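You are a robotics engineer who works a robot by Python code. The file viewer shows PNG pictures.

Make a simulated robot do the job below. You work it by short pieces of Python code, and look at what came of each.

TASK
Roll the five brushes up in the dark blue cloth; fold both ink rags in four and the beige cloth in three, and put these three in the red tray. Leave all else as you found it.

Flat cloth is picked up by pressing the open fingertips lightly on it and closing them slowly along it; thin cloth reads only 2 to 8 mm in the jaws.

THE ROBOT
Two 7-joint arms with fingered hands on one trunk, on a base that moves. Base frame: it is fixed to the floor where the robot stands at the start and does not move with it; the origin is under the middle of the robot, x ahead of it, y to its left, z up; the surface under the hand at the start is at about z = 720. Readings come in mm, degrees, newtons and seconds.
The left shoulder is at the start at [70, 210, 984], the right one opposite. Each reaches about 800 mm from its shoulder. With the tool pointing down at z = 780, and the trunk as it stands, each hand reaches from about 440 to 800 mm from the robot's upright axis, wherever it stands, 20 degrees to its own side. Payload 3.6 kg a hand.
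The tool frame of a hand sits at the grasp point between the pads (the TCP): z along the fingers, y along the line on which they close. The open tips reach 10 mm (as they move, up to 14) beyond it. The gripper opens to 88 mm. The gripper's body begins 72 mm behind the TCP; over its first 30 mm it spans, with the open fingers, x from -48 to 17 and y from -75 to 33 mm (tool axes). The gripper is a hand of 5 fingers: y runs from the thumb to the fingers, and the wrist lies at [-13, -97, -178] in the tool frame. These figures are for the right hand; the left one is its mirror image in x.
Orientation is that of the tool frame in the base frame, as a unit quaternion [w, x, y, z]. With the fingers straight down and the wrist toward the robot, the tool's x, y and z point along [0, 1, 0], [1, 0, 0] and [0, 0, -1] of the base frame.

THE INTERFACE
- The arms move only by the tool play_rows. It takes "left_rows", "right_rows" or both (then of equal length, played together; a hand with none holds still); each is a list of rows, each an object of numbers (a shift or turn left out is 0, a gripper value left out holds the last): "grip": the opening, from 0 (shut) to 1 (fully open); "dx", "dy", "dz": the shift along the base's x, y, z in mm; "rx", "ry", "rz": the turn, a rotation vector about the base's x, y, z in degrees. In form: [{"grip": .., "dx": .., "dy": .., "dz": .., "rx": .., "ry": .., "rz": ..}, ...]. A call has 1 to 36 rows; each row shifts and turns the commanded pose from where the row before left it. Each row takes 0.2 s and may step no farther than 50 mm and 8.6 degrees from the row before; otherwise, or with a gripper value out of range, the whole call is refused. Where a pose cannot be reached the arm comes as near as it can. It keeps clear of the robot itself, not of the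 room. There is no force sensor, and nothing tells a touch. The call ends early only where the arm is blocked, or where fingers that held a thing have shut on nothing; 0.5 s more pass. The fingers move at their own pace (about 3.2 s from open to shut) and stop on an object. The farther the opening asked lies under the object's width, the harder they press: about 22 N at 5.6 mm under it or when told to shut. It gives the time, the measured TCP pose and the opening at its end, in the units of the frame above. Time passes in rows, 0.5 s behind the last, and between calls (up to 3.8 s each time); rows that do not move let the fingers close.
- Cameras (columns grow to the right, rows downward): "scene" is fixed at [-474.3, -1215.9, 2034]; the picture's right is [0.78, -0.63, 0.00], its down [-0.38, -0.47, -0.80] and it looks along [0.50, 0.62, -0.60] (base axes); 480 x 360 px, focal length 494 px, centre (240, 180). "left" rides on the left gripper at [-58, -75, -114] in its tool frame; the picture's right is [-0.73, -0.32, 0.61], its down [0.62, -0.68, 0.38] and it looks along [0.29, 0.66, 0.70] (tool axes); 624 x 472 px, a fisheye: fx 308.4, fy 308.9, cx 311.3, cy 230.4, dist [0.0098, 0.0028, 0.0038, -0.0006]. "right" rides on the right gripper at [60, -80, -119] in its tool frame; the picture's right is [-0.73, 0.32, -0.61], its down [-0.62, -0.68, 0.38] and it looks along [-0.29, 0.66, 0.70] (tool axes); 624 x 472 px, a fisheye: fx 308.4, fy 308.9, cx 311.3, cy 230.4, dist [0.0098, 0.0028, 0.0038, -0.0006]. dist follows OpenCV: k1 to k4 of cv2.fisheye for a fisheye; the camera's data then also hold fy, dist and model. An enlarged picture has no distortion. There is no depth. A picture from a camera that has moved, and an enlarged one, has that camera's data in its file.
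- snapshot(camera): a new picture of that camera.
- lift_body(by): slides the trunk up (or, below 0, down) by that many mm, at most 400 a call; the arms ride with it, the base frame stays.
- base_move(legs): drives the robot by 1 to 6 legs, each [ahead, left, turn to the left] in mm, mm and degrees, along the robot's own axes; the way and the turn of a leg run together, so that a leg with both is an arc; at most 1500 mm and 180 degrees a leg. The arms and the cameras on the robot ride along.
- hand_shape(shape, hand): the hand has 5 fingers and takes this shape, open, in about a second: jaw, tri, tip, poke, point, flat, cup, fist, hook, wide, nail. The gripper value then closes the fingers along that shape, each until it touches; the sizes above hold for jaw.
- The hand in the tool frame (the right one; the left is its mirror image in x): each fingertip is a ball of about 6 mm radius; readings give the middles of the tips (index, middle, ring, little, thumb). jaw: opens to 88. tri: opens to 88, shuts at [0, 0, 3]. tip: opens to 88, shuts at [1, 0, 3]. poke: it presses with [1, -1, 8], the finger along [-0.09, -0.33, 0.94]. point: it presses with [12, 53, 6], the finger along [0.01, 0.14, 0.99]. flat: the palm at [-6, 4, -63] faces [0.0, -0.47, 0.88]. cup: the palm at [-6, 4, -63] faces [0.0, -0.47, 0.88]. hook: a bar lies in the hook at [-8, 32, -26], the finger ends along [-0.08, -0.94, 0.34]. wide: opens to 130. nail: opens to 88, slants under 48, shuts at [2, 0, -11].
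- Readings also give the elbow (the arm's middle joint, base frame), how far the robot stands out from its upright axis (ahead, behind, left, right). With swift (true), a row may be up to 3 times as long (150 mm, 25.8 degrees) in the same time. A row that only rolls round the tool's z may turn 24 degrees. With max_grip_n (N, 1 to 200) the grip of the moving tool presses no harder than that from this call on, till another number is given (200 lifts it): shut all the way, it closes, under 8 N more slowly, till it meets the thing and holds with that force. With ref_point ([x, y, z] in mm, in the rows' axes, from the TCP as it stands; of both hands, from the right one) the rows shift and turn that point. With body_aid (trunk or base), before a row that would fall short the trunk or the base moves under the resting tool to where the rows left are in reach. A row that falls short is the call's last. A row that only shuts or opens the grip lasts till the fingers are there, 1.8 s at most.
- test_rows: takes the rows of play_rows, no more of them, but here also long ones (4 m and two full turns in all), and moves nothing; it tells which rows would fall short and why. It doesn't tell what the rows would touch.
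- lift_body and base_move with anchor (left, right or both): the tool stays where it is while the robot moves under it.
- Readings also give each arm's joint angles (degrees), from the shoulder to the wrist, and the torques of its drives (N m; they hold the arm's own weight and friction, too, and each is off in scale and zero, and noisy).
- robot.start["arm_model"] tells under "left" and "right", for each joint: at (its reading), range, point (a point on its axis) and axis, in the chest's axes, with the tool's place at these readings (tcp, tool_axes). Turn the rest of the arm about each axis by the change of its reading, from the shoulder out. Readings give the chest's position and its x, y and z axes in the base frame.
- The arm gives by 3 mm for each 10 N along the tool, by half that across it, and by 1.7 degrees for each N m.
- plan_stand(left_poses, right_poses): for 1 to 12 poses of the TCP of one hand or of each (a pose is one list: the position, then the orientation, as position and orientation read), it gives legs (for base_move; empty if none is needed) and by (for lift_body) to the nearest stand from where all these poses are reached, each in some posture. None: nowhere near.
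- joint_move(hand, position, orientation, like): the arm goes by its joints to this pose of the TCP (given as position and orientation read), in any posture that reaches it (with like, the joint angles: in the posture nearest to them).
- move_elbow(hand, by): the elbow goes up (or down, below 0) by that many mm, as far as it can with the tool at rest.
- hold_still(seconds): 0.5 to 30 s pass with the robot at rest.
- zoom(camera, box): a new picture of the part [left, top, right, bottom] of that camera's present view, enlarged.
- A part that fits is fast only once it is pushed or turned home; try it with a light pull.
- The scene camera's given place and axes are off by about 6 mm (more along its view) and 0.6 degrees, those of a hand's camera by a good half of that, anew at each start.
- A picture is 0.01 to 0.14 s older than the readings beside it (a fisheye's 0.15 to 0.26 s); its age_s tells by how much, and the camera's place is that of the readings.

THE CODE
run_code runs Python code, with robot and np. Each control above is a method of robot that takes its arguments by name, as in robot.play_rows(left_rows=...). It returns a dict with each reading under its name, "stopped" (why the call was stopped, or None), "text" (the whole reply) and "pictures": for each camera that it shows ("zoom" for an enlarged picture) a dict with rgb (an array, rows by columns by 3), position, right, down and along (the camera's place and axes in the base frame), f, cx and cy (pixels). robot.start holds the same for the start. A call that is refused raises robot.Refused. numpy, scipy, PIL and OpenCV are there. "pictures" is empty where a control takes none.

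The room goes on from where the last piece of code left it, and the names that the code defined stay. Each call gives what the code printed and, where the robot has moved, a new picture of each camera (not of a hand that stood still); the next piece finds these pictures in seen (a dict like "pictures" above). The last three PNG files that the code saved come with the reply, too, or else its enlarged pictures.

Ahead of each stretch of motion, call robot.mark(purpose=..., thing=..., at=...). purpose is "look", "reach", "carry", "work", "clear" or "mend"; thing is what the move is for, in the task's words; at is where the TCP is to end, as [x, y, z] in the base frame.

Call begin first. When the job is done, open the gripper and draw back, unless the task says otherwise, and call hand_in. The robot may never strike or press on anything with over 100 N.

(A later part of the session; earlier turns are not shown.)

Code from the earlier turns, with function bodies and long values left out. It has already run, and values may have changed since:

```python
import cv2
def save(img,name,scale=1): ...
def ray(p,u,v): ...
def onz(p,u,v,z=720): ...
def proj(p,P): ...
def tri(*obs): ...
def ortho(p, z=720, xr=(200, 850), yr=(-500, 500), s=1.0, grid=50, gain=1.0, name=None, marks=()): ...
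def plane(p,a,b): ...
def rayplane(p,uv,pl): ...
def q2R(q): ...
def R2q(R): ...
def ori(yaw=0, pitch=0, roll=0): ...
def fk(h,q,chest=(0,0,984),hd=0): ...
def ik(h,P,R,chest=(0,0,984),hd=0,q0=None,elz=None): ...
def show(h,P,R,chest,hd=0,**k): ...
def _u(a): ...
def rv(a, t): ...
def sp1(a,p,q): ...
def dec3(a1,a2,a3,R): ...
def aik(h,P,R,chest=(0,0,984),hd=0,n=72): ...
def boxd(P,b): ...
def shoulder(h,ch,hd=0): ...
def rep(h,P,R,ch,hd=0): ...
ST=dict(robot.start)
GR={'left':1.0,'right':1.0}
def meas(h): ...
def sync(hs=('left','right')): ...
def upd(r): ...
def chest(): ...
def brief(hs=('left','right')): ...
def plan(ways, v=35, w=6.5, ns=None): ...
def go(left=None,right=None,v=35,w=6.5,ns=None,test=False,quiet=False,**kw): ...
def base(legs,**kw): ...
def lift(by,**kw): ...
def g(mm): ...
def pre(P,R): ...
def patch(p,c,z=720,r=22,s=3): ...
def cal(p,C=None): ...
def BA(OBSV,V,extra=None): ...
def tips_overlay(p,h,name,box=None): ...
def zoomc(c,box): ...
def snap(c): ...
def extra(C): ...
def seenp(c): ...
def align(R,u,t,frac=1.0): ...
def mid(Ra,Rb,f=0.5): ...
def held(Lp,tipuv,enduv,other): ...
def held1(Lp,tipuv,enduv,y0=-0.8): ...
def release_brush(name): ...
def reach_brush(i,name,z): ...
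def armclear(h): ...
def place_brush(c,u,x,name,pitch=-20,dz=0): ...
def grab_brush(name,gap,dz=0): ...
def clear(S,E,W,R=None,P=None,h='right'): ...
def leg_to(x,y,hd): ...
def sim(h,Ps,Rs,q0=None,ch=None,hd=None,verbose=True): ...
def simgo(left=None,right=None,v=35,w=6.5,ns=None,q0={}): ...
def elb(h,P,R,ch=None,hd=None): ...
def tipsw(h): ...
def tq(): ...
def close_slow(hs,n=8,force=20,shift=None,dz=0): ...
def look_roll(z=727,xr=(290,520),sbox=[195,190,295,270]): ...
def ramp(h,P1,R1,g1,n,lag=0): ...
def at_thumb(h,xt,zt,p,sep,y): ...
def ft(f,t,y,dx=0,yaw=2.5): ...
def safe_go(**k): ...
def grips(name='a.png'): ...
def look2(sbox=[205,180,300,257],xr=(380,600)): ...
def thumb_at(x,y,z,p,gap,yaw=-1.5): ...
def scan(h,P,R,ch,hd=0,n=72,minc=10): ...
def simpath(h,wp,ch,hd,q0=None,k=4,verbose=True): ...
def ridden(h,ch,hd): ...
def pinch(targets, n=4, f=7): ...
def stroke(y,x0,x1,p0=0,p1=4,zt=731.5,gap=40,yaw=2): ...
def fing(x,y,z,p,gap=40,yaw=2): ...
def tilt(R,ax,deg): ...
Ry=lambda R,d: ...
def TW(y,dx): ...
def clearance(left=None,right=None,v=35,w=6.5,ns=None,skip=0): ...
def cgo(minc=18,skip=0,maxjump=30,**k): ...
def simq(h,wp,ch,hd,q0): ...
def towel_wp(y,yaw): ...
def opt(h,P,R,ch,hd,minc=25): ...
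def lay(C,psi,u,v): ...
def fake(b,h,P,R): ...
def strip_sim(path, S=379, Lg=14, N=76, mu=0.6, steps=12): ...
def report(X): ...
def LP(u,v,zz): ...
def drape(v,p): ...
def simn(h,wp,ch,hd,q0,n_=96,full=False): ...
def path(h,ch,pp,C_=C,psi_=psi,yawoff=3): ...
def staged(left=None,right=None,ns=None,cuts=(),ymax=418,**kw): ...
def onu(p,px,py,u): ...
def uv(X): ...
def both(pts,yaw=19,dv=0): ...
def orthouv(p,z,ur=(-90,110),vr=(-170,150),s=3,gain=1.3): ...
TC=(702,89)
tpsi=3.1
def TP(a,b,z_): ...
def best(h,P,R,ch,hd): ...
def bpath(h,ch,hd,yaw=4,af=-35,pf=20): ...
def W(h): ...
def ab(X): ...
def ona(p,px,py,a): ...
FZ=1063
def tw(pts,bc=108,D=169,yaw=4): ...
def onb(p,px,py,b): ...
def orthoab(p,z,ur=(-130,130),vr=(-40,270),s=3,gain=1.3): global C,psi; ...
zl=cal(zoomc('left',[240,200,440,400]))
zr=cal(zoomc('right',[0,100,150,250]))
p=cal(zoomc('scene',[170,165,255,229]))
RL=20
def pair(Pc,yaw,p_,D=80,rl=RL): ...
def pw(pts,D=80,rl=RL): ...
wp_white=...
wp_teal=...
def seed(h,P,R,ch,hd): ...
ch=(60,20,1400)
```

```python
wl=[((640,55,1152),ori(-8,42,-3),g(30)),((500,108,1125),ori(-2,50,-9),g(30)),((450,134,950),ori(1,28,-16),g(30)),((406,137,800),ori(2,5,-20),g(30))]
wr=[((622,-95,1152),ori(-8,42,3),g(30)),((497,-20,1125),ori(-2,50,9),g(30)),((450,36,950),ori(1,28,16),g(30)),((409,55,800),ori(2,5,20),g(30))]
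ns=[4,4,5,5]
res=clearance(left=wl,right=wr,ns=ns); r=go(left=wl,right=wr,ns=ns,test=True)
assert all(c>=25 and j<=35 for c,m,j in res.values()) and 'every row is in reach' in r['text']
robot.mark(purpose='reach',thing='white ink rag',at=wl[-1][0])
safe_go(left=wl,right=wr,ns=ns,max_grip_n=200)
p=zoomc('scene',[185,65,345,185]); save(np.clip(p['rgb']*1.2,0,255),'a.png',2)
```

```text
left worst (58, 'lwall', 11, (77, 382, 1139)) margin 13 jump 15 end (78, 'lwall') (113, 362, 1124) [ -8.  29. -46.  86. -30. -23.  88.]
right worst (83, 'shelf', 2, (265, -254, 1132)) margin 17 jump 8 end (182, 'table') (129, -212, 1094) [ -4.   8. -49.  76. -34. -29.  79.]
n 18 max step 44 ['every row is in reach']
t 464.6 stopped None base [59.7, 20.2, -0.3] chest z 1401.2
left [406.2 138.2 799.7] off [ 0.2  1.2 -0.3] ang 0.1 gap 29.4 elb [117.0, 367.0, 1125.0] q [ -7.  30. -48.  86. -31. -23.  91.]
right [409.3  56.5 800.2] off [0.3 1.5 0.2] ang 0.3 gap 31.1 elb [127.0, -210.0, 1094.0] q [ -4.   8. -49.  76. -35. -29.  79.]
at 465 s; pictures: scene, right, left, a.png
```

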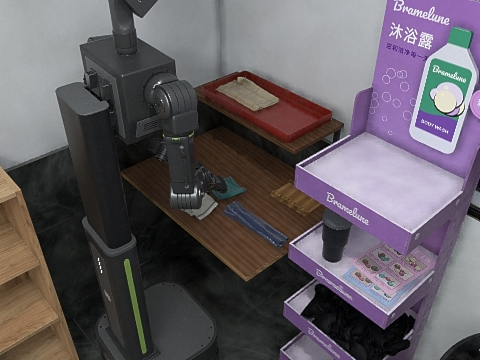

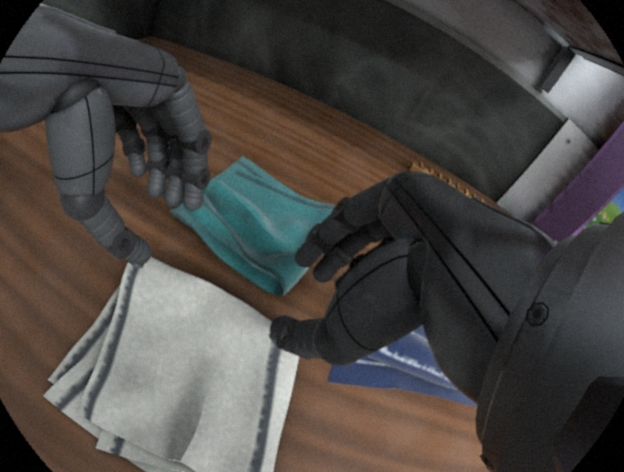

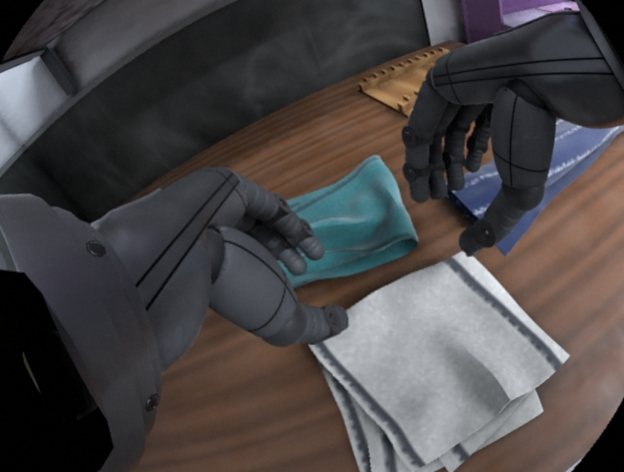

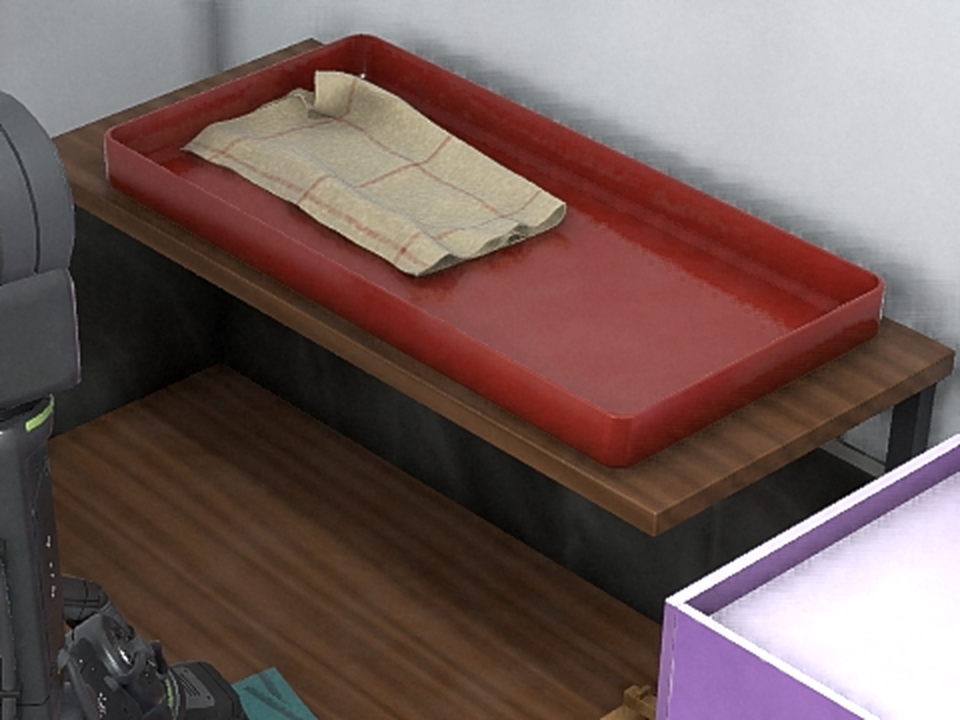

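```python
cl,cr=cal(snap('left')),cal(snap('right'))
save(np.hstack([np.clip(cal(zoomc('left',[280,220,520,460]))['rgb']*1.1,0,255),np.clip(cal(zoomc('right',[80,200,320,440]))['rgb']*1.1,0,255)]),'a.png')
for nm,a,b in (('R stripe top',(452,259),(276,343)),('L end',(310,346),(132,262)),('teal near R',(418,243),(284,294)),('teal far R',(377,155),(333,205))):
    r_=tri((cl,*a),(cr,*b)); print(nm,r_[1], r_[0].round(0))
for z_ in (738,746):
    print(z_,'L',[onz(cl,*q,z_)[:2].round(0).tolist() for q in ((350,306),(390,283),(420,270),(463,252))])
    print(z_,'R',[onz(cr,*q,z_)[:2].round(0).tolist() for q in ((152,259),(200,281),(240,300),(270,320))])
```

```text
R stripe top [5.0, 5.0] [405.  53. 756.]
L end [1.5, 1.5] [407. 165. 735.]
teal near R [0.6, 0.6] [449.  60. 734.]
teal far R [0.9, 0.9] [502.  60. 787.]
738 L [[423.0, 129.0], [426.0, 96.0], [424.0, 72.0], [421.0, 37.0]]
738 R [[415.0, 153.0], [420.0, 116.0], [423.0, 85.0], [421.0, 61.0]]
746 L [[419.0, 128.0], [421.0, 97.0], [420.0, 74.0], [416.0, 40.0]]
746 R [[411.0, 150.0], [416.0, 114.0], [419.0, 85.0], [417.0, 61.0]]
at 465 s; pictures: a.png
```

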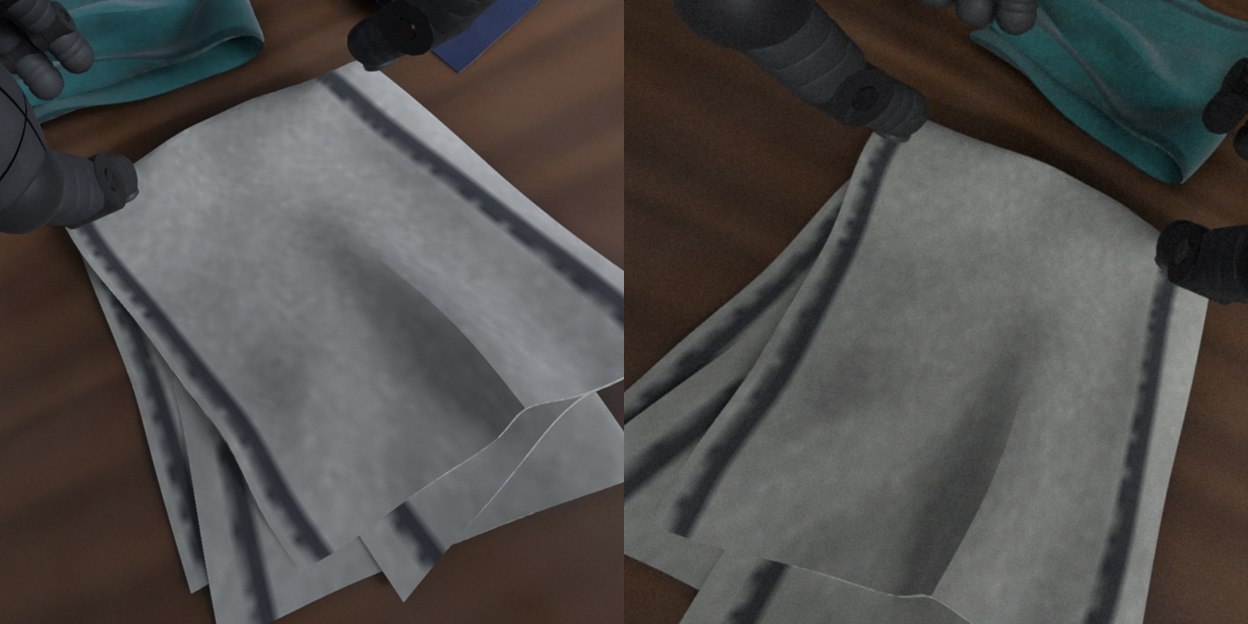

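```python
print((tipsw('left')-meas('left')[0]).round(1).tolist(),(tipsw('right')-meas('right')[0]).round(1).tolist())
wl=[((409,136,752),ori(2,1,-19),None),((409,136,735),ori(2,-2,-19),None)]; wr=[((412,55,752),ori(2,1,19),None),((412,55,735),ori(2,-2,19),None)]
robot.mark(purpose='reach',thing='white ink rag',at=wl[-1][0])
cgo(left=wl,right=wr,ns=[2,2],minc=20)
print(tipsw('left').round(1).tolist(),tipsw('right').round(1).tolist())
```

```text
[[21.4, -5.2, 0.7], [21.0, 8.3, -3.6], [20.5, 22.0, -6.5], [21.9, 38.0, -0.1], [-21.9, -1.8, -4.2]] [[21.4, 6.4, 1.2], [22.7, -7.4, -3.9], [21.9, -21.1, -6.8], [24.7, -36.1, -0.6], [-22.0, 0.2, -4.1]]
left worst (75, 'lwall', 0, (117, 365, 1125)) margin 46 jump 8 end (110, 'lwall') (155, 330, 1111) [  1.  23. -52.  66. -25. -17.  89.]
right worst (130, 'table', 4, (171, -175, 1097)) margin 24 jump 9 end (130, 'table') (171, -175, 1097) [  4.   1. -50.  52. -33. -21.  83.]
t 466.0 stopped None base [59.7, 20.2, -0.3] chest z 1401.3
left [409.8 137.  735.7] off [0.8 1.  0.7] ang 0.2 gap 29.4 elb [154.0, 331.0, 1111.0] q [  1.  24. -52.  66. -25. -18.  89.]
right [412.4  55.8 735.5] off [0.4 0.8 0.5] ang 0.2 gap 31.1 elb [166.0, -172.0, 1096.0] q [  3.   1. -48.  52. -33. -20.  80.]
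[[431.1, 131.8, 733.7], [430.2, 145.3, 729.8], [429.5, 159.1, 727.2], [431.6, 175.0, 733.7], [387.6, 135.3, 734.1]] [[433.7, 62.2, 733.9], [434.5, 48.3, 729.0], [433.7, 35.4, 727.3], [437.0, 19.8, 732.7], [390.0, 55.9, 734.1]]
at 466 s; pictures: scene, right, left
```

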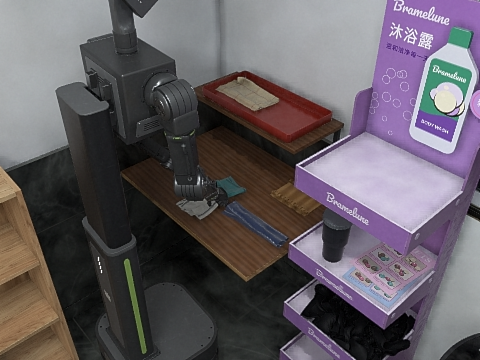

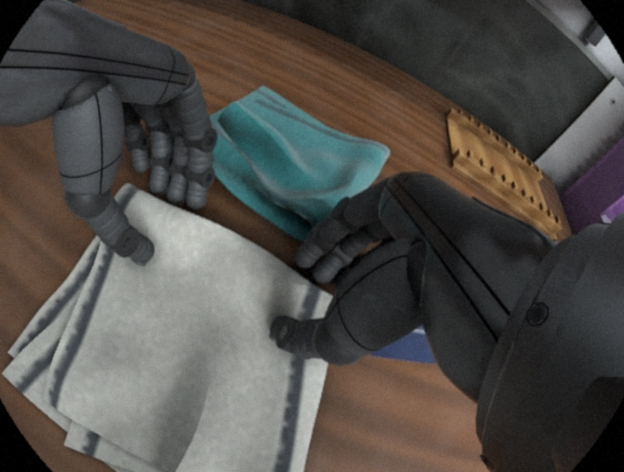

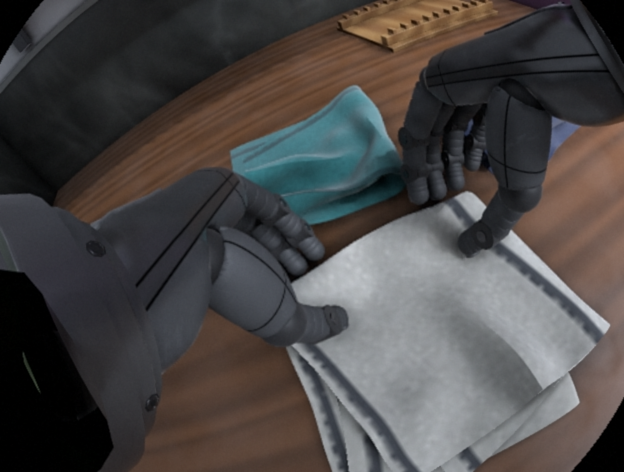

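```python
robot.mark(purpose='reach',thing='white ink rag',at=[409,136,733])
go(left=[((409,136,733.5),ori(2,0,-19),None)],right=[((412,55,733.5),ori(2,0,19),None)],ns=[1],quiet=True)
r=robot.play_rows(left_rows=[dict(grip=0.0)],right_rows=[dict(grip=0.0)],max_grip_n=7); upd(r); GR['left']=GR['right']=0.0; brief()
robot.mark(purpose='carry',thing='white ink rag',at=[395,137,800])
cgo(left=[((407,136.5,748),ori(2,2,-19),None),((393,137,805),ori(2,10,-19),None)],right=[((410,54.5,748),ori(2,2,19),None),((396,54,805),ori(2,10,19),None)],ns=[2,3],minc=20,max_grip_n=10)
p=zoomc('scene',[170,165,255,229]); save(np.clip(p['rgb']*1.15,0,255),'a.png',2)
```

```text
t 469.6 stopped None base [59.7, 20.2, -0.3] chest z 1401.3
left [409.7 137.  734.5] off [0.7 1.  1. ] ang 0.1 gap 0.0 elb [145.0, 323.0, 1108.0] q [ -1.  22. -48.  65. -30. -15.  90.]
right [412.5  56.8 735.3] off [0.5 1.8 1.8] ang 0.2 gap 0.0 elb [160.0, -166.0, 1096.0] q [  2.  -1. -44.  52. -40. -18.  83.]
left worst (92, 'lwall', 5, (80, 348, 1122)) margin 44 jump 7 end (92, 'lwall') (80, 348, 1122) [-15.  26. -39.  87. -45. -20.  93.]
right worst (125, 'table', 0, (161, -165, 1096)) margin 23 jump 8 end (178, 'table') (94, -199, 1095) [-11.   5. -43.  77. -49. -25.  82.]
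t 471.2 stopped None base [59.7, 20.2, -0.3] chest z 1401.0
left [393.2 137.8 805. ] off [0.2 0.8 0. ] ang 0.2 gap 0.0 elb [80.0, 349.0, 1121.0] q [-15.  26. -39.  88. -45. -20.  94.]
right [396.1  55.6 805.5] off [0.1 1.6 0.5] ang 0.3 gap 0.0 elb [98.0, -202.0, 1095.0] q [-10.   6. -44.  77. -48. -26.  83.]
at 472 s; pictures: scene, right, left, a.png
```

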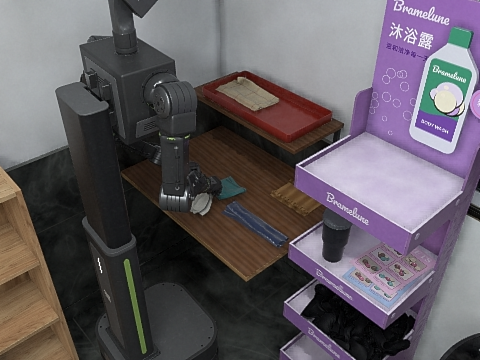

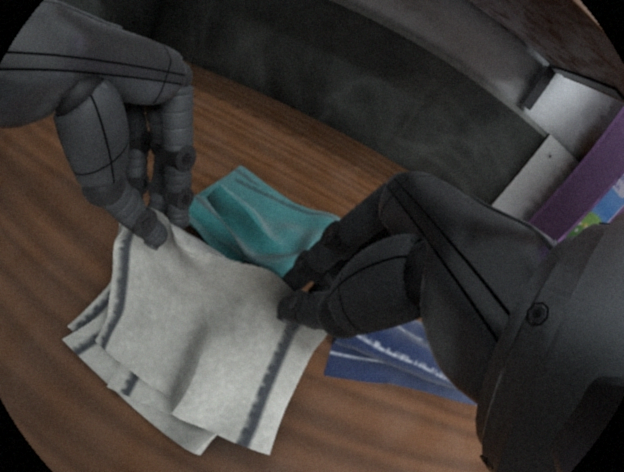

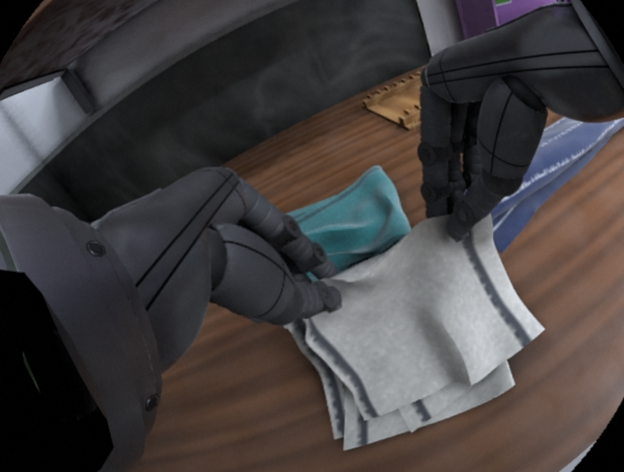

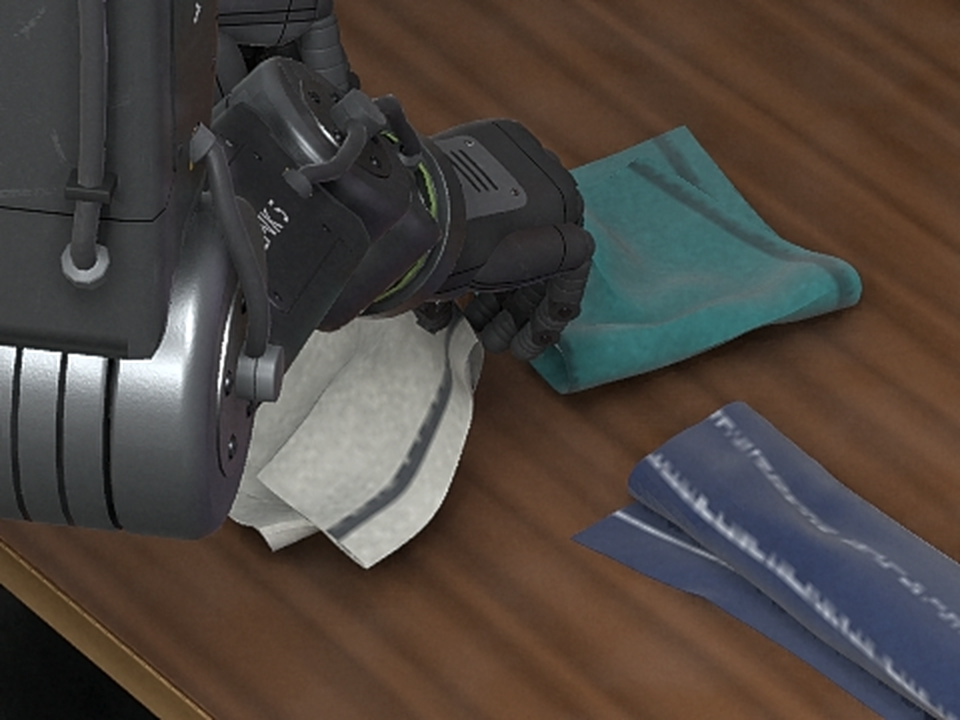

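```python
o=pw([((398,92,905),2,26),((455,15,1090),2,52),((515,-58,1245),3,68),(TP(-88,-166,1264),3,64)],D=85,rl=19)
wl,wr=o['left'],o['right']; ns=[4,6,5,4]
res=clearance(left=wl,right=wr,ns=ns); r=go(left=wl,right=wr,ns=ns,test=True)
assert all(c>=25 and j<=35 for c,m,j in res.values()) and 'every row is in reach' in r['text']
robot.mark(purpose='carry',thing='white ink rag',at=list(map(float,wl[-1][0])))
safe_go(left=wl,right=wr,ns=ns,max_grip_n=10)
p=zoomc('scene',[235,65,335,140]); save(np.clip(p['rgb']*1.15,0,255),'a.png',2)
```

```text
left worst (92, 'lwall', 0, (80, 348, 1121)) margin 15 jump 9 end (150, 'shelf') (226, 183, 1112) [ 14.  -5. -36. 109. -51. -33.  53.]
right worst (92, 'stand_top', 19, (222, -388, 1184)) margin 6 jump 7 end (92, 'stand_top') (222, -388, 1184) [ 17.  43. -31. 121. -36. -26.  85.]
n 19 max step 43 ['every row is in reach']
t 476.9 stopped None base [59.7, 20.2, -0.3] chest z 1401.1
left [ 622.4  -38.3 1263.3] off [ 1.5  0.8 -0.7] ang 0.3 gap 0.0 elb [265.0, 233.0, 1124.0] q [ 22.   4. -46. 110. -52. -43.  66.]
right [ 626.  -123.8 1263.9] off [ 0.7  0.2 -0.1] ang 0.3 gap 0.0 elb [219.0, -385.0, 1180.0] q [ 16.  42. -30. 121. -35. -26.  83.]
at 478 s; pictures: scene, right, left, a.png
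```

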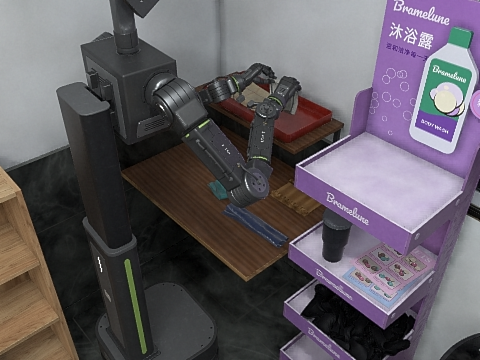

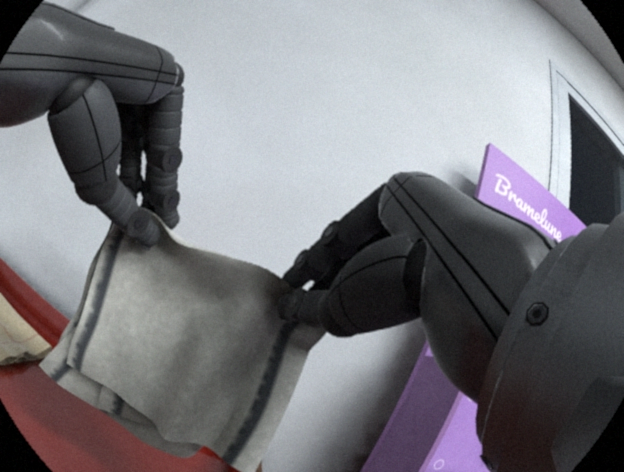

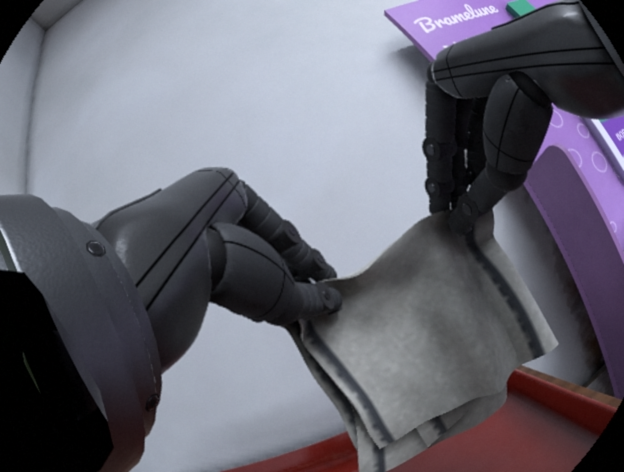

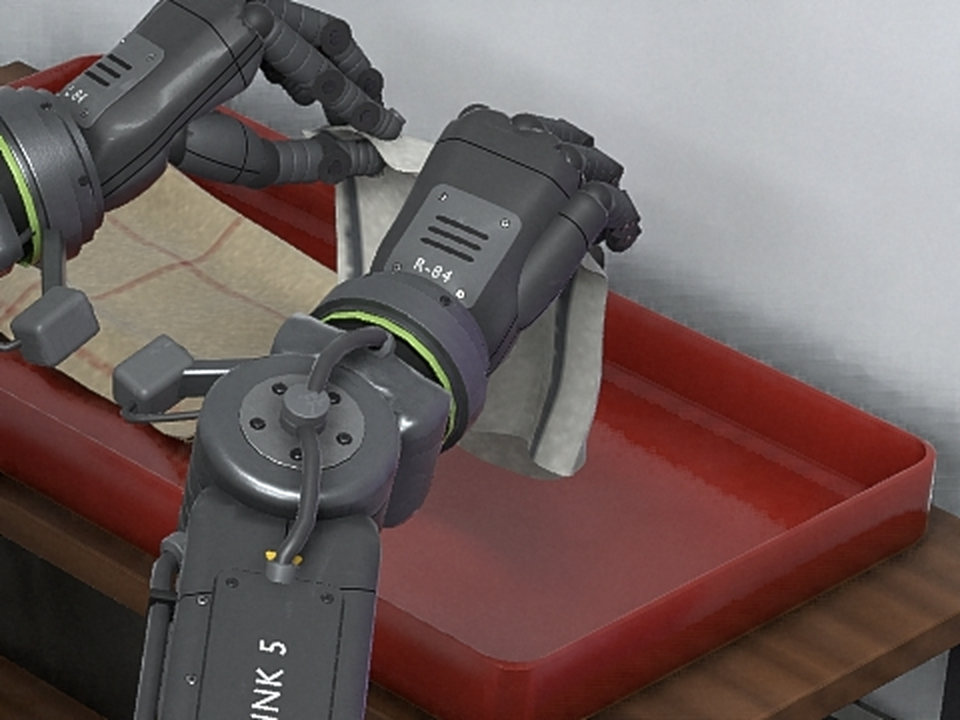

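```python
cl,cr,cp=cal(snap('left')),cal(snap('right')),cal(p)
zl=cal(zoomc('left',[330,250,570,490])); zr=cal(zoomc('right',[30,250,270,490]))
save(np.hstack([np.clip(zl['rgb']*1.7,0,255),np.clip(zr['rgb']*1.7,0,255)]),'a.png')
```

```text
Traceback (most recent call last):
  File "code240", line 2, in <module>
    zl=cal(zoomc('left',[330,250,570,490])); zr=cal(zoomc('right',[30,250,270,490]))
           ~~~~~^^^^^^^^^^^^^^^^^^^^^^^^^^
  File "code21", line 38, in zoomc
    p=robot.zoom(camera=c,box=box)['pictures']['zoom']; p['cam']=c; p['T']=Rot.identity() if c=='scene' else meas(c)[1]; return p
      ~~~~~~~~~~^^^^^^^^^^^^^^^^^^
Refused: 490 is not a number from 0 to 472
at 479 s; pictures: none, as the robot has not moved
```

```python
zl=cal(zoomc('left',[330,232,570,472])); zr=cal(zoomc('right',[30,232,270,472]))
save(np.hstack([np.clip(zl['rgb']*1.7,0,255),np.clip(zr['rgb']*1.7,0,255)]),'a.png')
```

```text
at 479 s; pictures: a.png
```

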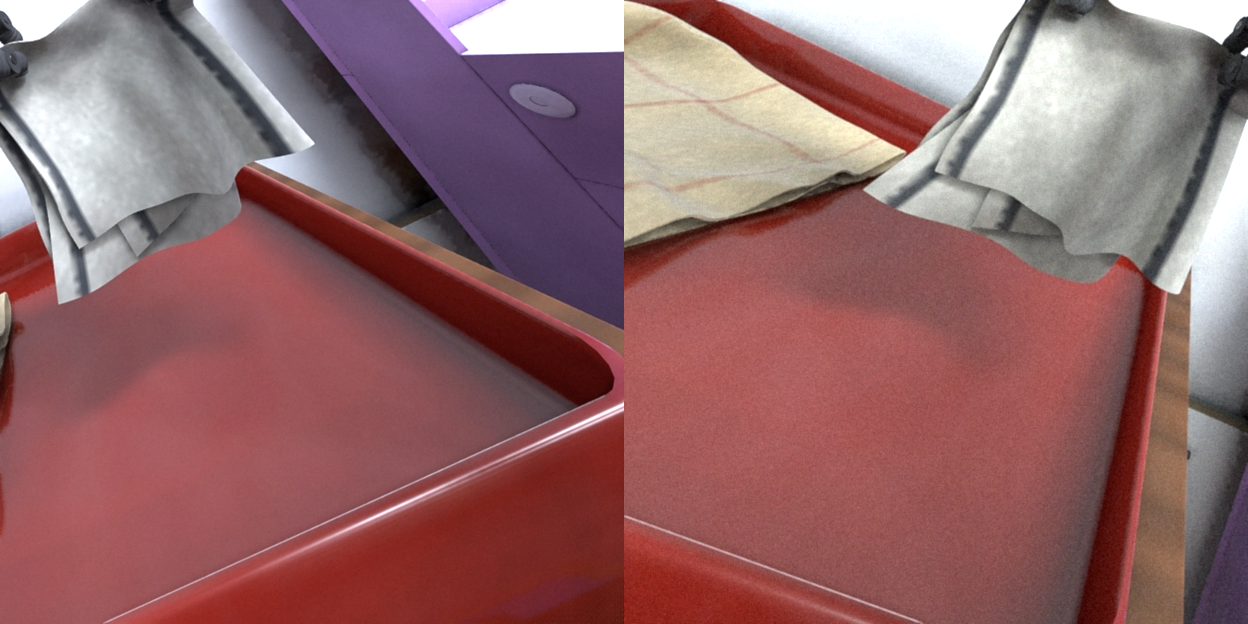

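```python
for nm,a,b in (('top L',(80,248),(935,172)),('top R',(314,145),(1178,293)),('back L',(59,303),(863,190)),('ply2',(137,257),(972,230))):
    r_=tri((zl,*a),(zr,b[0]-624,b[1])); print(nm,r_[1], ab(r_[0]))
print([(r_[1],ab(r_[0])) for r_ in [tri((zl,240,210),(zr,1112-624,270))]], onb(cp,572/2,475/2,-225),onb(cp,586/2,458/2,-215))
print('tray right wall',[ab(onz(zl,*q,1098)) for q in ((250,165),(420,245),(590,330))],[ab(onz(zr,q[0]-624,q[1],1098)) for q in ((1163,330),(1125,560))])
print('beige right end',[ab(onz(zr,q[0]-624,q[1],1066)) for q in ((880,178),(750,218),(630,245))])
```

```text
top L [1.8, 1.8] [ -82.7 -114.3 1165.1]
top R [1.3, 1.3] [ -81.2 -231.1 1160.6]
back L [1.9, 1.9] [ -81.5  -94.4 1149.1]
ply2 [2.1, 2.1] [ -68.6 -135.8 1143.8]
[([1.8, 1.8], array([ -22.2, -204. , 1119.4]))] [ -75.  -225.  1153.3] [ -56.3 -215.  1149.1]
tray right wall [array([  51.4, -253.2, 1098. ]), array([ -60.5, -254.9, 1098. ]), array([-104.5, -253.7, 1098. ])] [array([ -11.3, -250.2, 1098. ]), array([ -99.7, -247.2, 1098. ])]
beige right end [array([  57.2,  -14.7, 1066. ]), array([  -7.8,   -9.2, 1066. ]), array([ -39.1,   -0.2, 1066. ])]
at 479 s; pictures: none, as the robot has not moved
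```

```python
print(proj(cp,np.array(TP(-22,-204,1119)))*2,proj(cp,np.array(TP(-50,-205,1140)))*2)
for p0,p1 in ((50,22),(40,16),(32,10)):
    o=pw([(TP(-104,-153,FZ+150),3,p0),(TP(-75,-153,FZ+118),3,p0-3),(TP(-45,-153,FZ+92),3,p0-8),(TP(32,-153,FZ+28),3,p1)],D=85,rl=19)
    print(p0,p1); clearance(left=o['left'],right=o['right'],ns=[4,3,3,6])
```

```text
[620.1 486.6] [575.7 463.6]
50 22
left worst (50, 'shelf', 16, (352, 217, 1187)) margin 25 jump 7 end (50, 'shelf') (352, 217, 1187) [ 42.   2. -43.  68.  -4. -45.  57.]
right worst (52, 'stand_top', 14, (324, -361, 1235)) margin 20 jump 8 end (52, 'shelf') (354, -338, 1252) [ 54.  33. -67.  76.  26. -28.  60.]
40 16
left worst (64, 'shelf', 16, (362, 214, 1198)) margin 18 jump 8 end (64, 'shelf') (362, 214, 1198) [ 45.   1. -43.  65.   4. -49.  53.]
right worst (62, 'stand_top', 14, (334, -355, 1241)) margin 19 jump 9 end (64, 'stand_top') (358, -329, 1249) [ 54.  31. -62.  74.  38. -34.  48.]
32 10
left worst (74, 'shelf', 16, (364, 195, 1204)) margin 10 jump 11 end (74, 'shelf') (364, 195, 1204) [ 45.  -3. -36.  62.   7. -54.  45.]
right worst (72, 'stand_top', 13, (333, -361, 1246)) margin 18 jump 12 end (75, 'stand_top') (368, -321, 1258) [ 56.  30. -62.  70.  47. -39.  42.]
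at 479 s; pictures: none, as the robot has not moved
```

```python
o=pw([(TP(-108,-154,FZ+140),3,42),(TP(-84,-153,FZ+119),3,37),(TP(-68,-153,FZ+100),3,33),(TP(-28,-153,FZ+68),3,25),(TP(14,-153,FZ+42),3,17)],D=85,rl=19)
wl,wr=o['left'],o['right']; ns=[4,3,2,3,3]
res=clearance(left=wl,right=wr,ns=ns); r=go(left=wl,right=wr,ns=ns,test=True)
assert all(c>=25 and j<=35 for c,m,j in res.values()) and 'every row is in reach' in r['text']
robot.mark(purpose='carry',thing='white ink rag',at=list(map(float,wl[-1][0])))
safe_go(left=wl,right=wr,ns=ns,max_grip_n=10)
p=zoomc('scene',[255,85,335,145]); save(np.clip(p['rgb']*1.15,0,255),'a.png',2)
print([ab(t) for t in tipsw('right')])
```

```text
left worst (74, 'shelf', 15, (346, 212, 1181)) margin 21 jump 6 end (74, 'shelf') (346, 212, 1181) [ 40.   0. -39.  74.   0. -54.  50.]
right worst (63, 'stand_top', 13, (321, -367, 1237)) margin 19 jump 8 end (66, 'stand_top') (347, -345, 1248) [ 52.  35. -61.  82.  34. -37.  52.]
n 15 max step 22 ['every row is in reach']
t 482.7 stopped None base [59.7, 20.2, -0.3] chest z 1401.7
left [ 723.8  -19.2 1103.8] off [ 1.8  1.4 -1.2] ang 0.2 gap 0.0 elb [352.0, 227.0, 1188.0] q [ 42.   3. -44.  74.   3. -54.  55.]
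right [ 727.1 -104.9 1104.9] off [ 0.6  0.6 -0.1] ang 0.1 gap 0.0 elb [346.0, -348.0, 1252.0] q [ 53.  36. -62.  83.  33. -37.  55.]
[array([  18.3, -188.7, 1104.1]), array([  19.1, -202.4, 1097.9]), array([  16.2, -216.7, 1096.2]), array([  15.9, -231.9, 1103.3]), array([   6.7, -193. , 1099. ])]
at 483 s; pictures: scene, right, left, a.png
```

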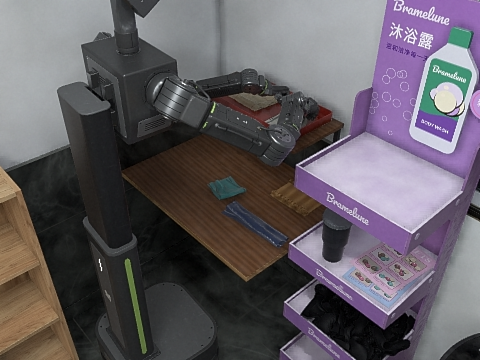

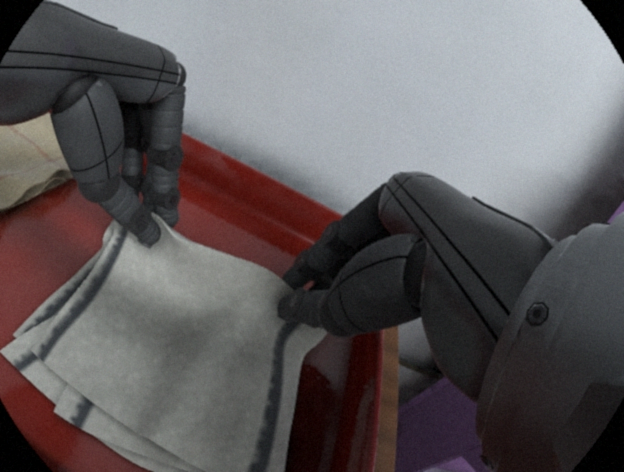

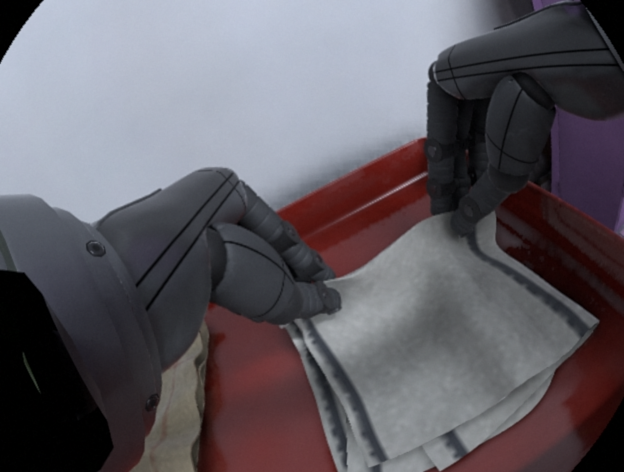

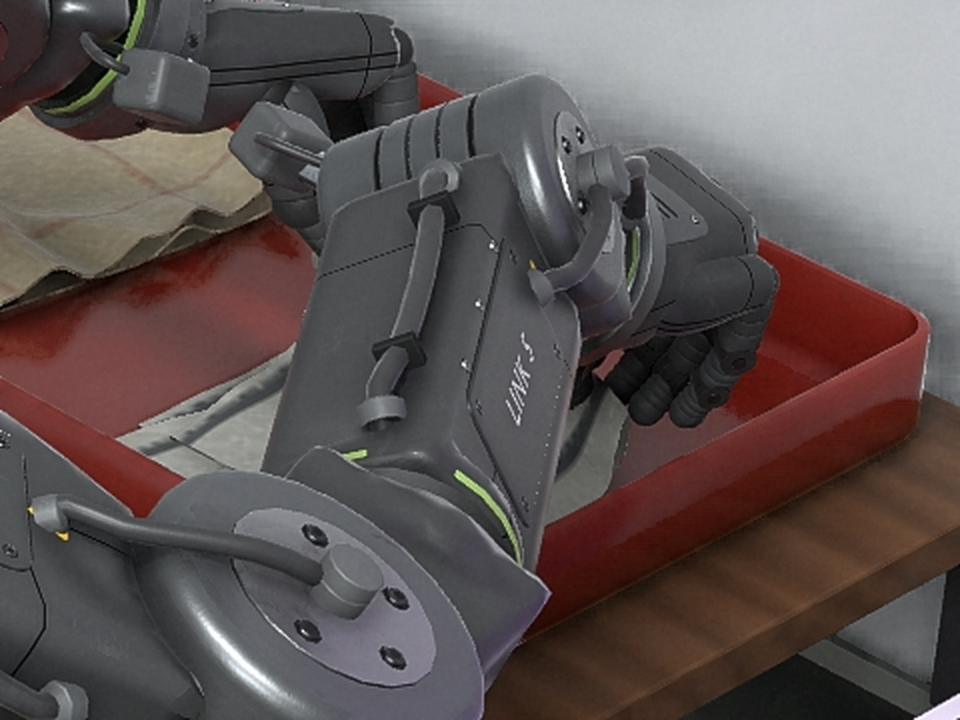

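```python
o=pw([(TP(29,-151,FZ+29),3,12)],D=85,rl=18)
robot.mark(purpose='carry',thing='white ink rag',at=list(map(float,o['left'][-1][0])))
cgo(left=o['left'],right=o['right'],ns=[2],minc=25)
o=pw([(TP(44,-150,FZ+30),3,12),(TP(20,-140,FZ+85),3,24)],D=85,rl=18)
robot.mark(purpose='clear',thing='white ink rag',at=list(map(float,o['left'][-1][0])))
r=robot.play_rows(left_rows=[dict(grip=g(22))],right_rows=[dict(grip=g(22))]); upd(r); GR['left']=GR['right']=g(22)
cgo(left=o['left'],right=o['right'],ns=[2,3],minc=25)
```

```text
left worst (74, 'shelf', 1, (361, 220, 1198)) margin 24 jump 5 end (74, 'shelf') (369, 214, 1208) [ 47.   1. -44.  65.   8. -53.  53.]
right worst (68, 'stand_top', 0, (348, -347, 1252)) margin 43 jump 5 end (76, 'stand_top') (367, -328, 1263) [ 57.  31. -66.  73.  43. -38.  48.]
t 483.9 stopped None base [59.7, 20.2, -0.3] chest z 1401.7
left [ 738.6  -16.6 1090.9] off [ 1.7  1.2 -1.1] ang 0.2 gap 0.0 elb [366.0, 215.0, 1204.0] q [ 46.   1. -43.  65.   8. -53.  52.]
right [ 741.6 -102.4 1091.9] off [ 0.3  0.3 -0.1] ang 0.2 gap 0.0 elb [364.0, -329.0, 1261.0] q [ 57.  32. -65.  74.  42. -38.  48.]
left worst (73, 'shelf', 0, (368, 212, 1206)) margin 22 jump 9 end (97, 'shelf') (355, 240, 1191) [ 43.   6. -44.  81.  -2. -54.  56.]
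right worst (74, 'stand_top', 4, (359, -333, 1254)) margin 42 jump 9 end (78, 'stand_top') (348, -346, 1251) [ 52.  35. -59.  87.  25. -39.  58.]
t 487.4 stopped None base [59.7, 20.2, -0.3] chest z 1400.0
left [ 726.8   -6.3 1148.4] off [-0.5  1.   0.4] ang 0.3 gap 20.7 elb [353.0, 243.0, 1188.0] q [ 43.   6. -44.  82.  -2. -55.  56.]
right [ 731.7  -91.4 1148. ] off [-0.1  0.8  0. ] ang 0.1 gap 22.3 elb [348.0, -349.0, 1253.0] q [ 53.  36. -60.  88.  24. -39.  60.]
at 487 s; pictures: scene, right, left
```

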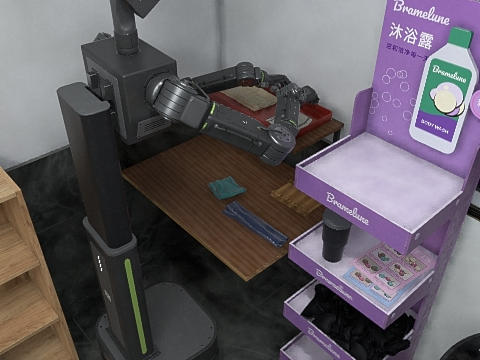

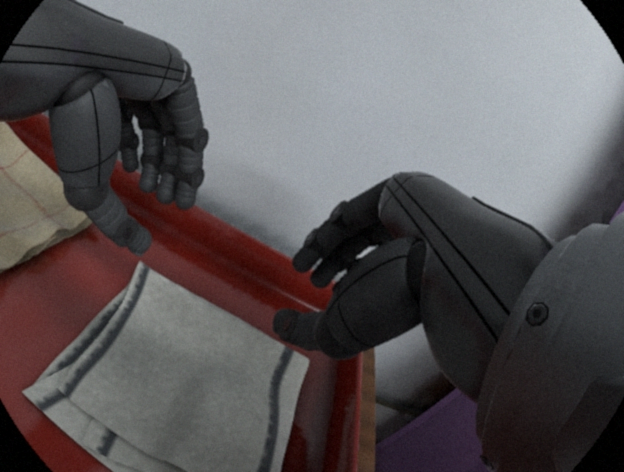

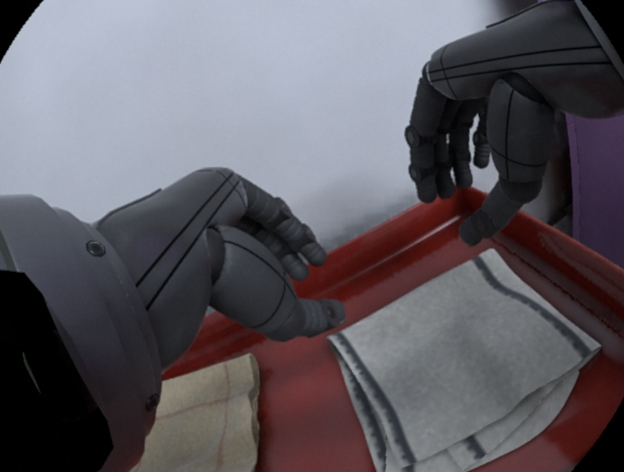

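```python
zl=cal(zoomc('left',[130,132,624,472])); 
def orthoab2(p,z,ur,vr,s=2.5,gain=1.6):
    us=np.arange(ur[1],ur[0],-1/s); vs=np.arange(vr[1],vr[0],-1/s); U,V=np.meshgrid(us,vs,indexing='ij')
    c,s_=np.cos(np.radians(tpsi)),np.sin(np.radians(tpsi))
    w=proj(p,np.stack([TC[0]+U*c-V*s_,TC[1]+U*s_+V*c,np.full_like(U,z)],-1)).astype(np.float32)
    im=np.clip(cv2.remap(np.ascontiguousarray(p['rgb']),w[...,0],w[...,1],cv2.INTER_CUBIC)*float(gain),0,255).astype(np.uint8); ov=im.copy()
    for u in range(-300,300,25):
        if ur[0]<u<ur[1]: r_=int((ur[1]-u)*s); cv2.line(ov,(0,r_),(im.shape[1],r_),(255,255,0),1); [cv2.putText(k,str(u),(2,r_-2),0,.4,(255,255,0),1) for k in (im,ov)]
    for v in range(-300,300,25):
        if vr[0]<v<vr[1]: c_=int((vr[1]-v)*s); cv2.line(ov,(c_,0),(c_,im.shape[0]),(255,255,0),1); [cv2.putText(k,str(v),(c_+2,12),0,.4,(255,255,0),1) for k in (im,ov)]
    return cv2.addWeighted(ov,.25,im,.75,0)
save(orthoab2(zl,1069,(-130,130),(-265,60)),'a.png')
pT=cal(zoomc('scene',[202,170,252,207.5])); save(np.clip(pT['rgb']*1.5,0,255),'b.png',2)
```

```text
at 487 s; pictures: a.png, b.png
```

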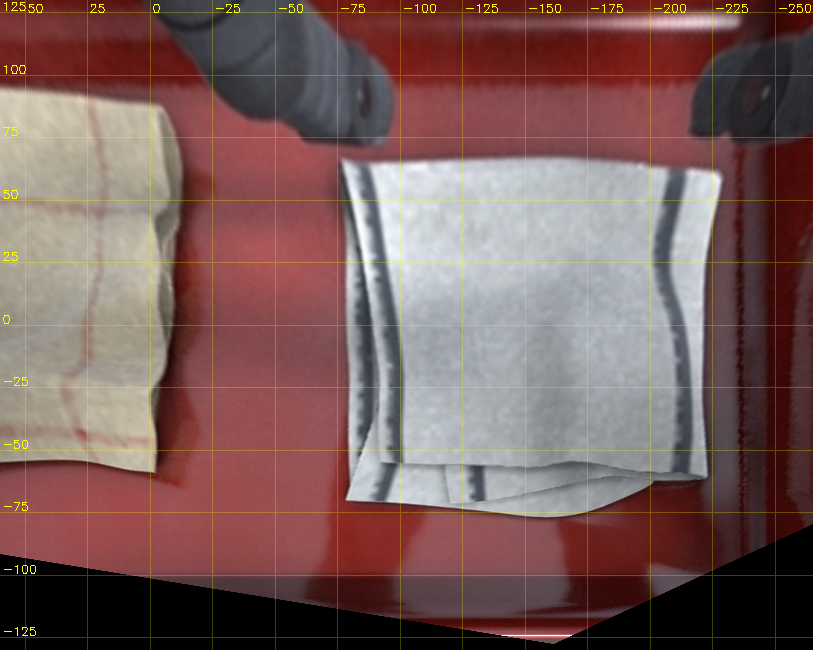

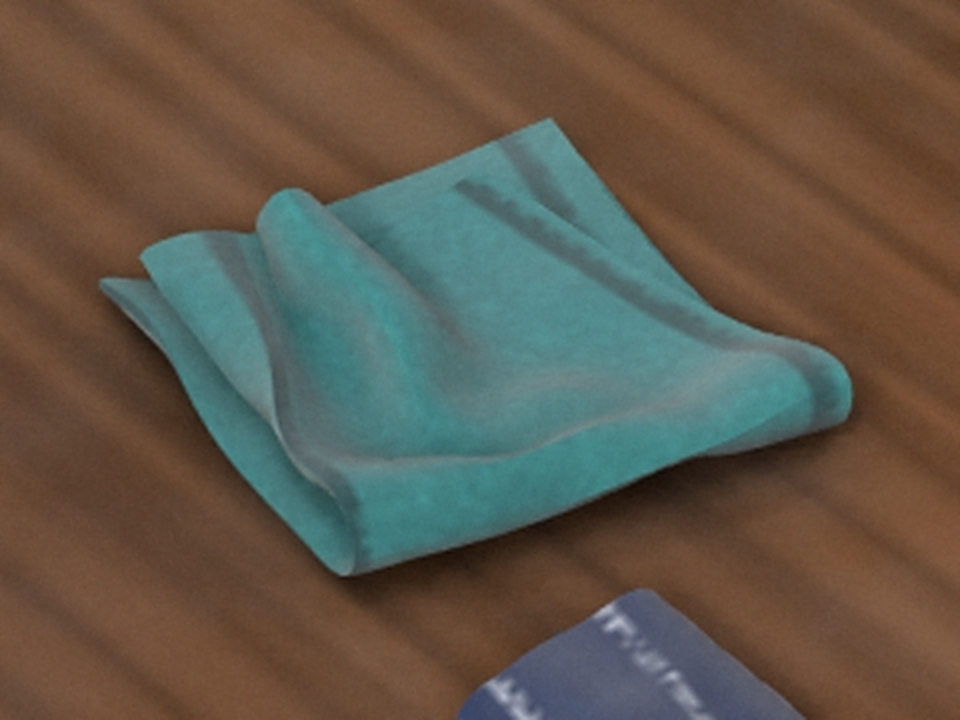

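```python
o=pw([((625,-15,1160),3,42,g(30)),((500,40,1130),3,52,g(30)),((455,105,950),4,30,g(30)),((452,121,790),5,10,g(30))],D=80,rl=20)
wl,wr=o['left'],o['right']; ns=[4,4,5,5]
res=clearance(left=wl,right=wr,ns=ns); r=go(left=wl,right=wr,ns=ns,test=True)
assert all(c>=25 and j<=35 for c,m,j in res.values()) and 'every row is in reach' in r['text']
robot.mark(purpose='reach',thing='teal ink rag',at=list(map(float,wl[-1][0])))
safe_go(left=wl,right=wr,ns=ns,max_grip_n=200)
p=zoomc('scene',[205,65,345,170]); save(np.clip(p['rgb']*1.2,0,255),'a.png',2)
```

```text
left worst (62, 'lwall', 11, (63, 378, 1139)) margin 15 jump 11 end (98, 'lwall') (121, 342, 1113) [ -7.  25. -38.  77. -42. -16.  95.]
right worst (72, 'stand_top', 2, (308, -359, 1214)) margin 18 jump 12 end (161, 'table') (181, -187, 1097) [  7.   4. -55.  61. -46. -23.  95.]
n 18 max step 46 ['every row is in reach']
t 492.5 stopped None base [59.7, 20.2, -0.3] chest z 1400.6
left [448.7 161.9 789.5] off [ 0.2  1.1 -0.5] ang 0.4 gap 27.8 elb [126.0, 348.0, 1116.0] q [ -5.  26. -42.  77. -45. -18. 102.]
right [455.7  82.3 789.8] off [ 0.2  1.1 -0.2] ang 0.4 gap 29.9 elb [186.0, -191.0, 1098.0] q [  8.   5. -59.  61. -48. -25. 100.]
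at 492 s; pictures: scene, right, left, a.png
```

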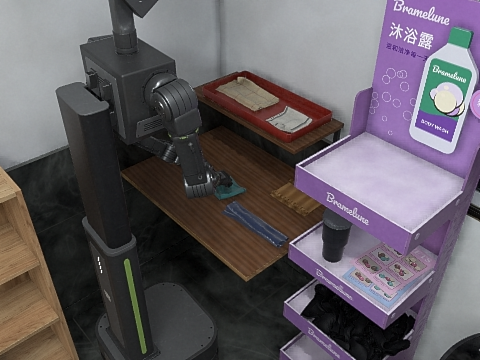

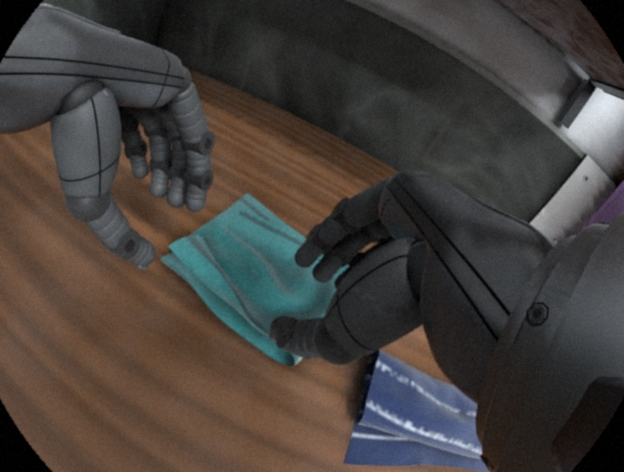

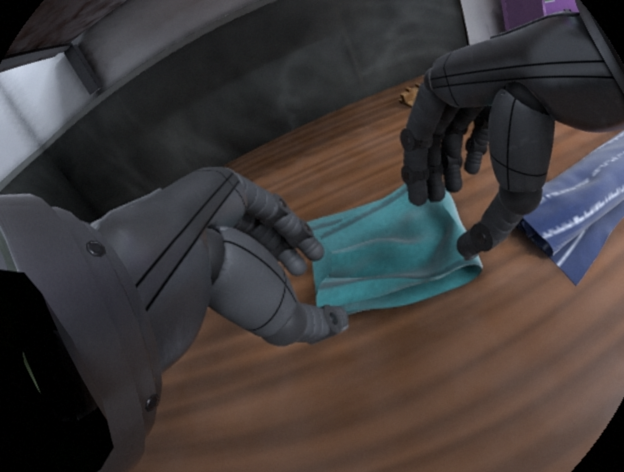

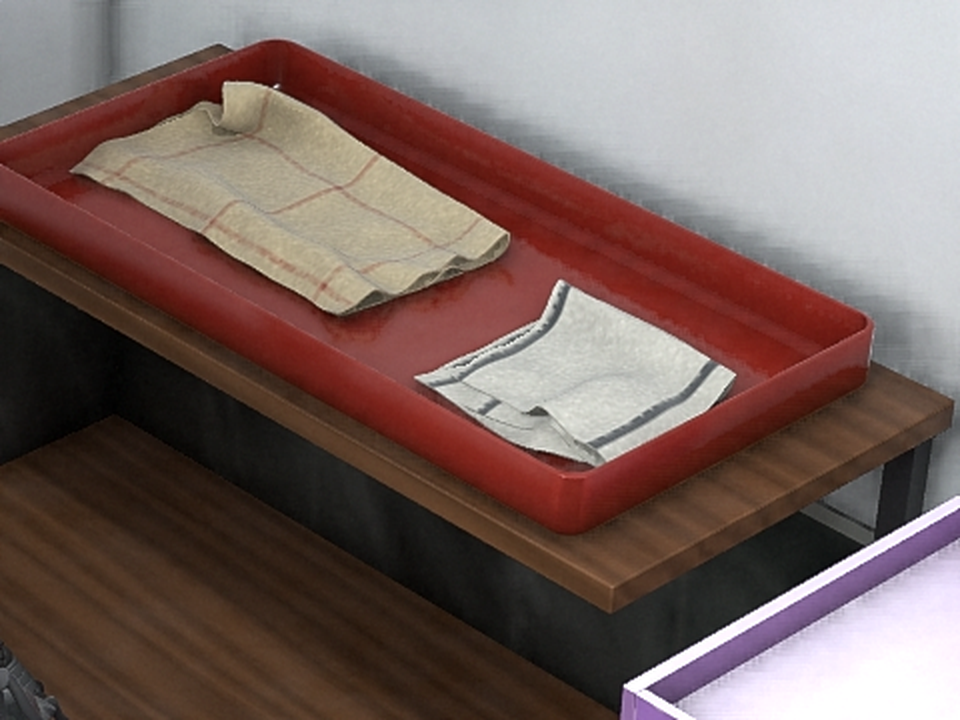

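```python
zl=cal(zoomc('left',[300,170,500,370])); zr=cal(zoomc('right',[140,180,340,380]))
save(np.hstack([np.clip(zl['rgb']*1.4,0,255),np.clip(zr['rgb']*1.4,0,255)]),'a.png')
cr=cal(snap('right'))
for nm,a,b in (('lower L',(162,257),(100,284)),('upper L',(168,246),(140,258)),('far L',(248,193),(551,119)),('lower R',(294,365),(345,574))):
    r_=tri((cr,*a),(pT,b[0]/2,b[1]/2)); print(nm,r_[1], r_[0].round(0))
ortho(zr,z=724,xr=(420,600),yr=(0,200),s=4,grid=10,name='b.png',gain=1.4); ortho(zl,z=724,xr=(420,600),yr=(0,200),s=4,grid=10,name='c.png',gain=1.4)
```

```text
lower L [0.9, 0.9] [467. 176. 727.]
upper L [0.2, 0.2] [481. 181. 725.]
far L [0.5, 0.5] [589. 170. 721.]
lower R [1.5, 1.5] [450.  60. 728.]
at 492 s; pictures: a.png, b.png, c.png
```

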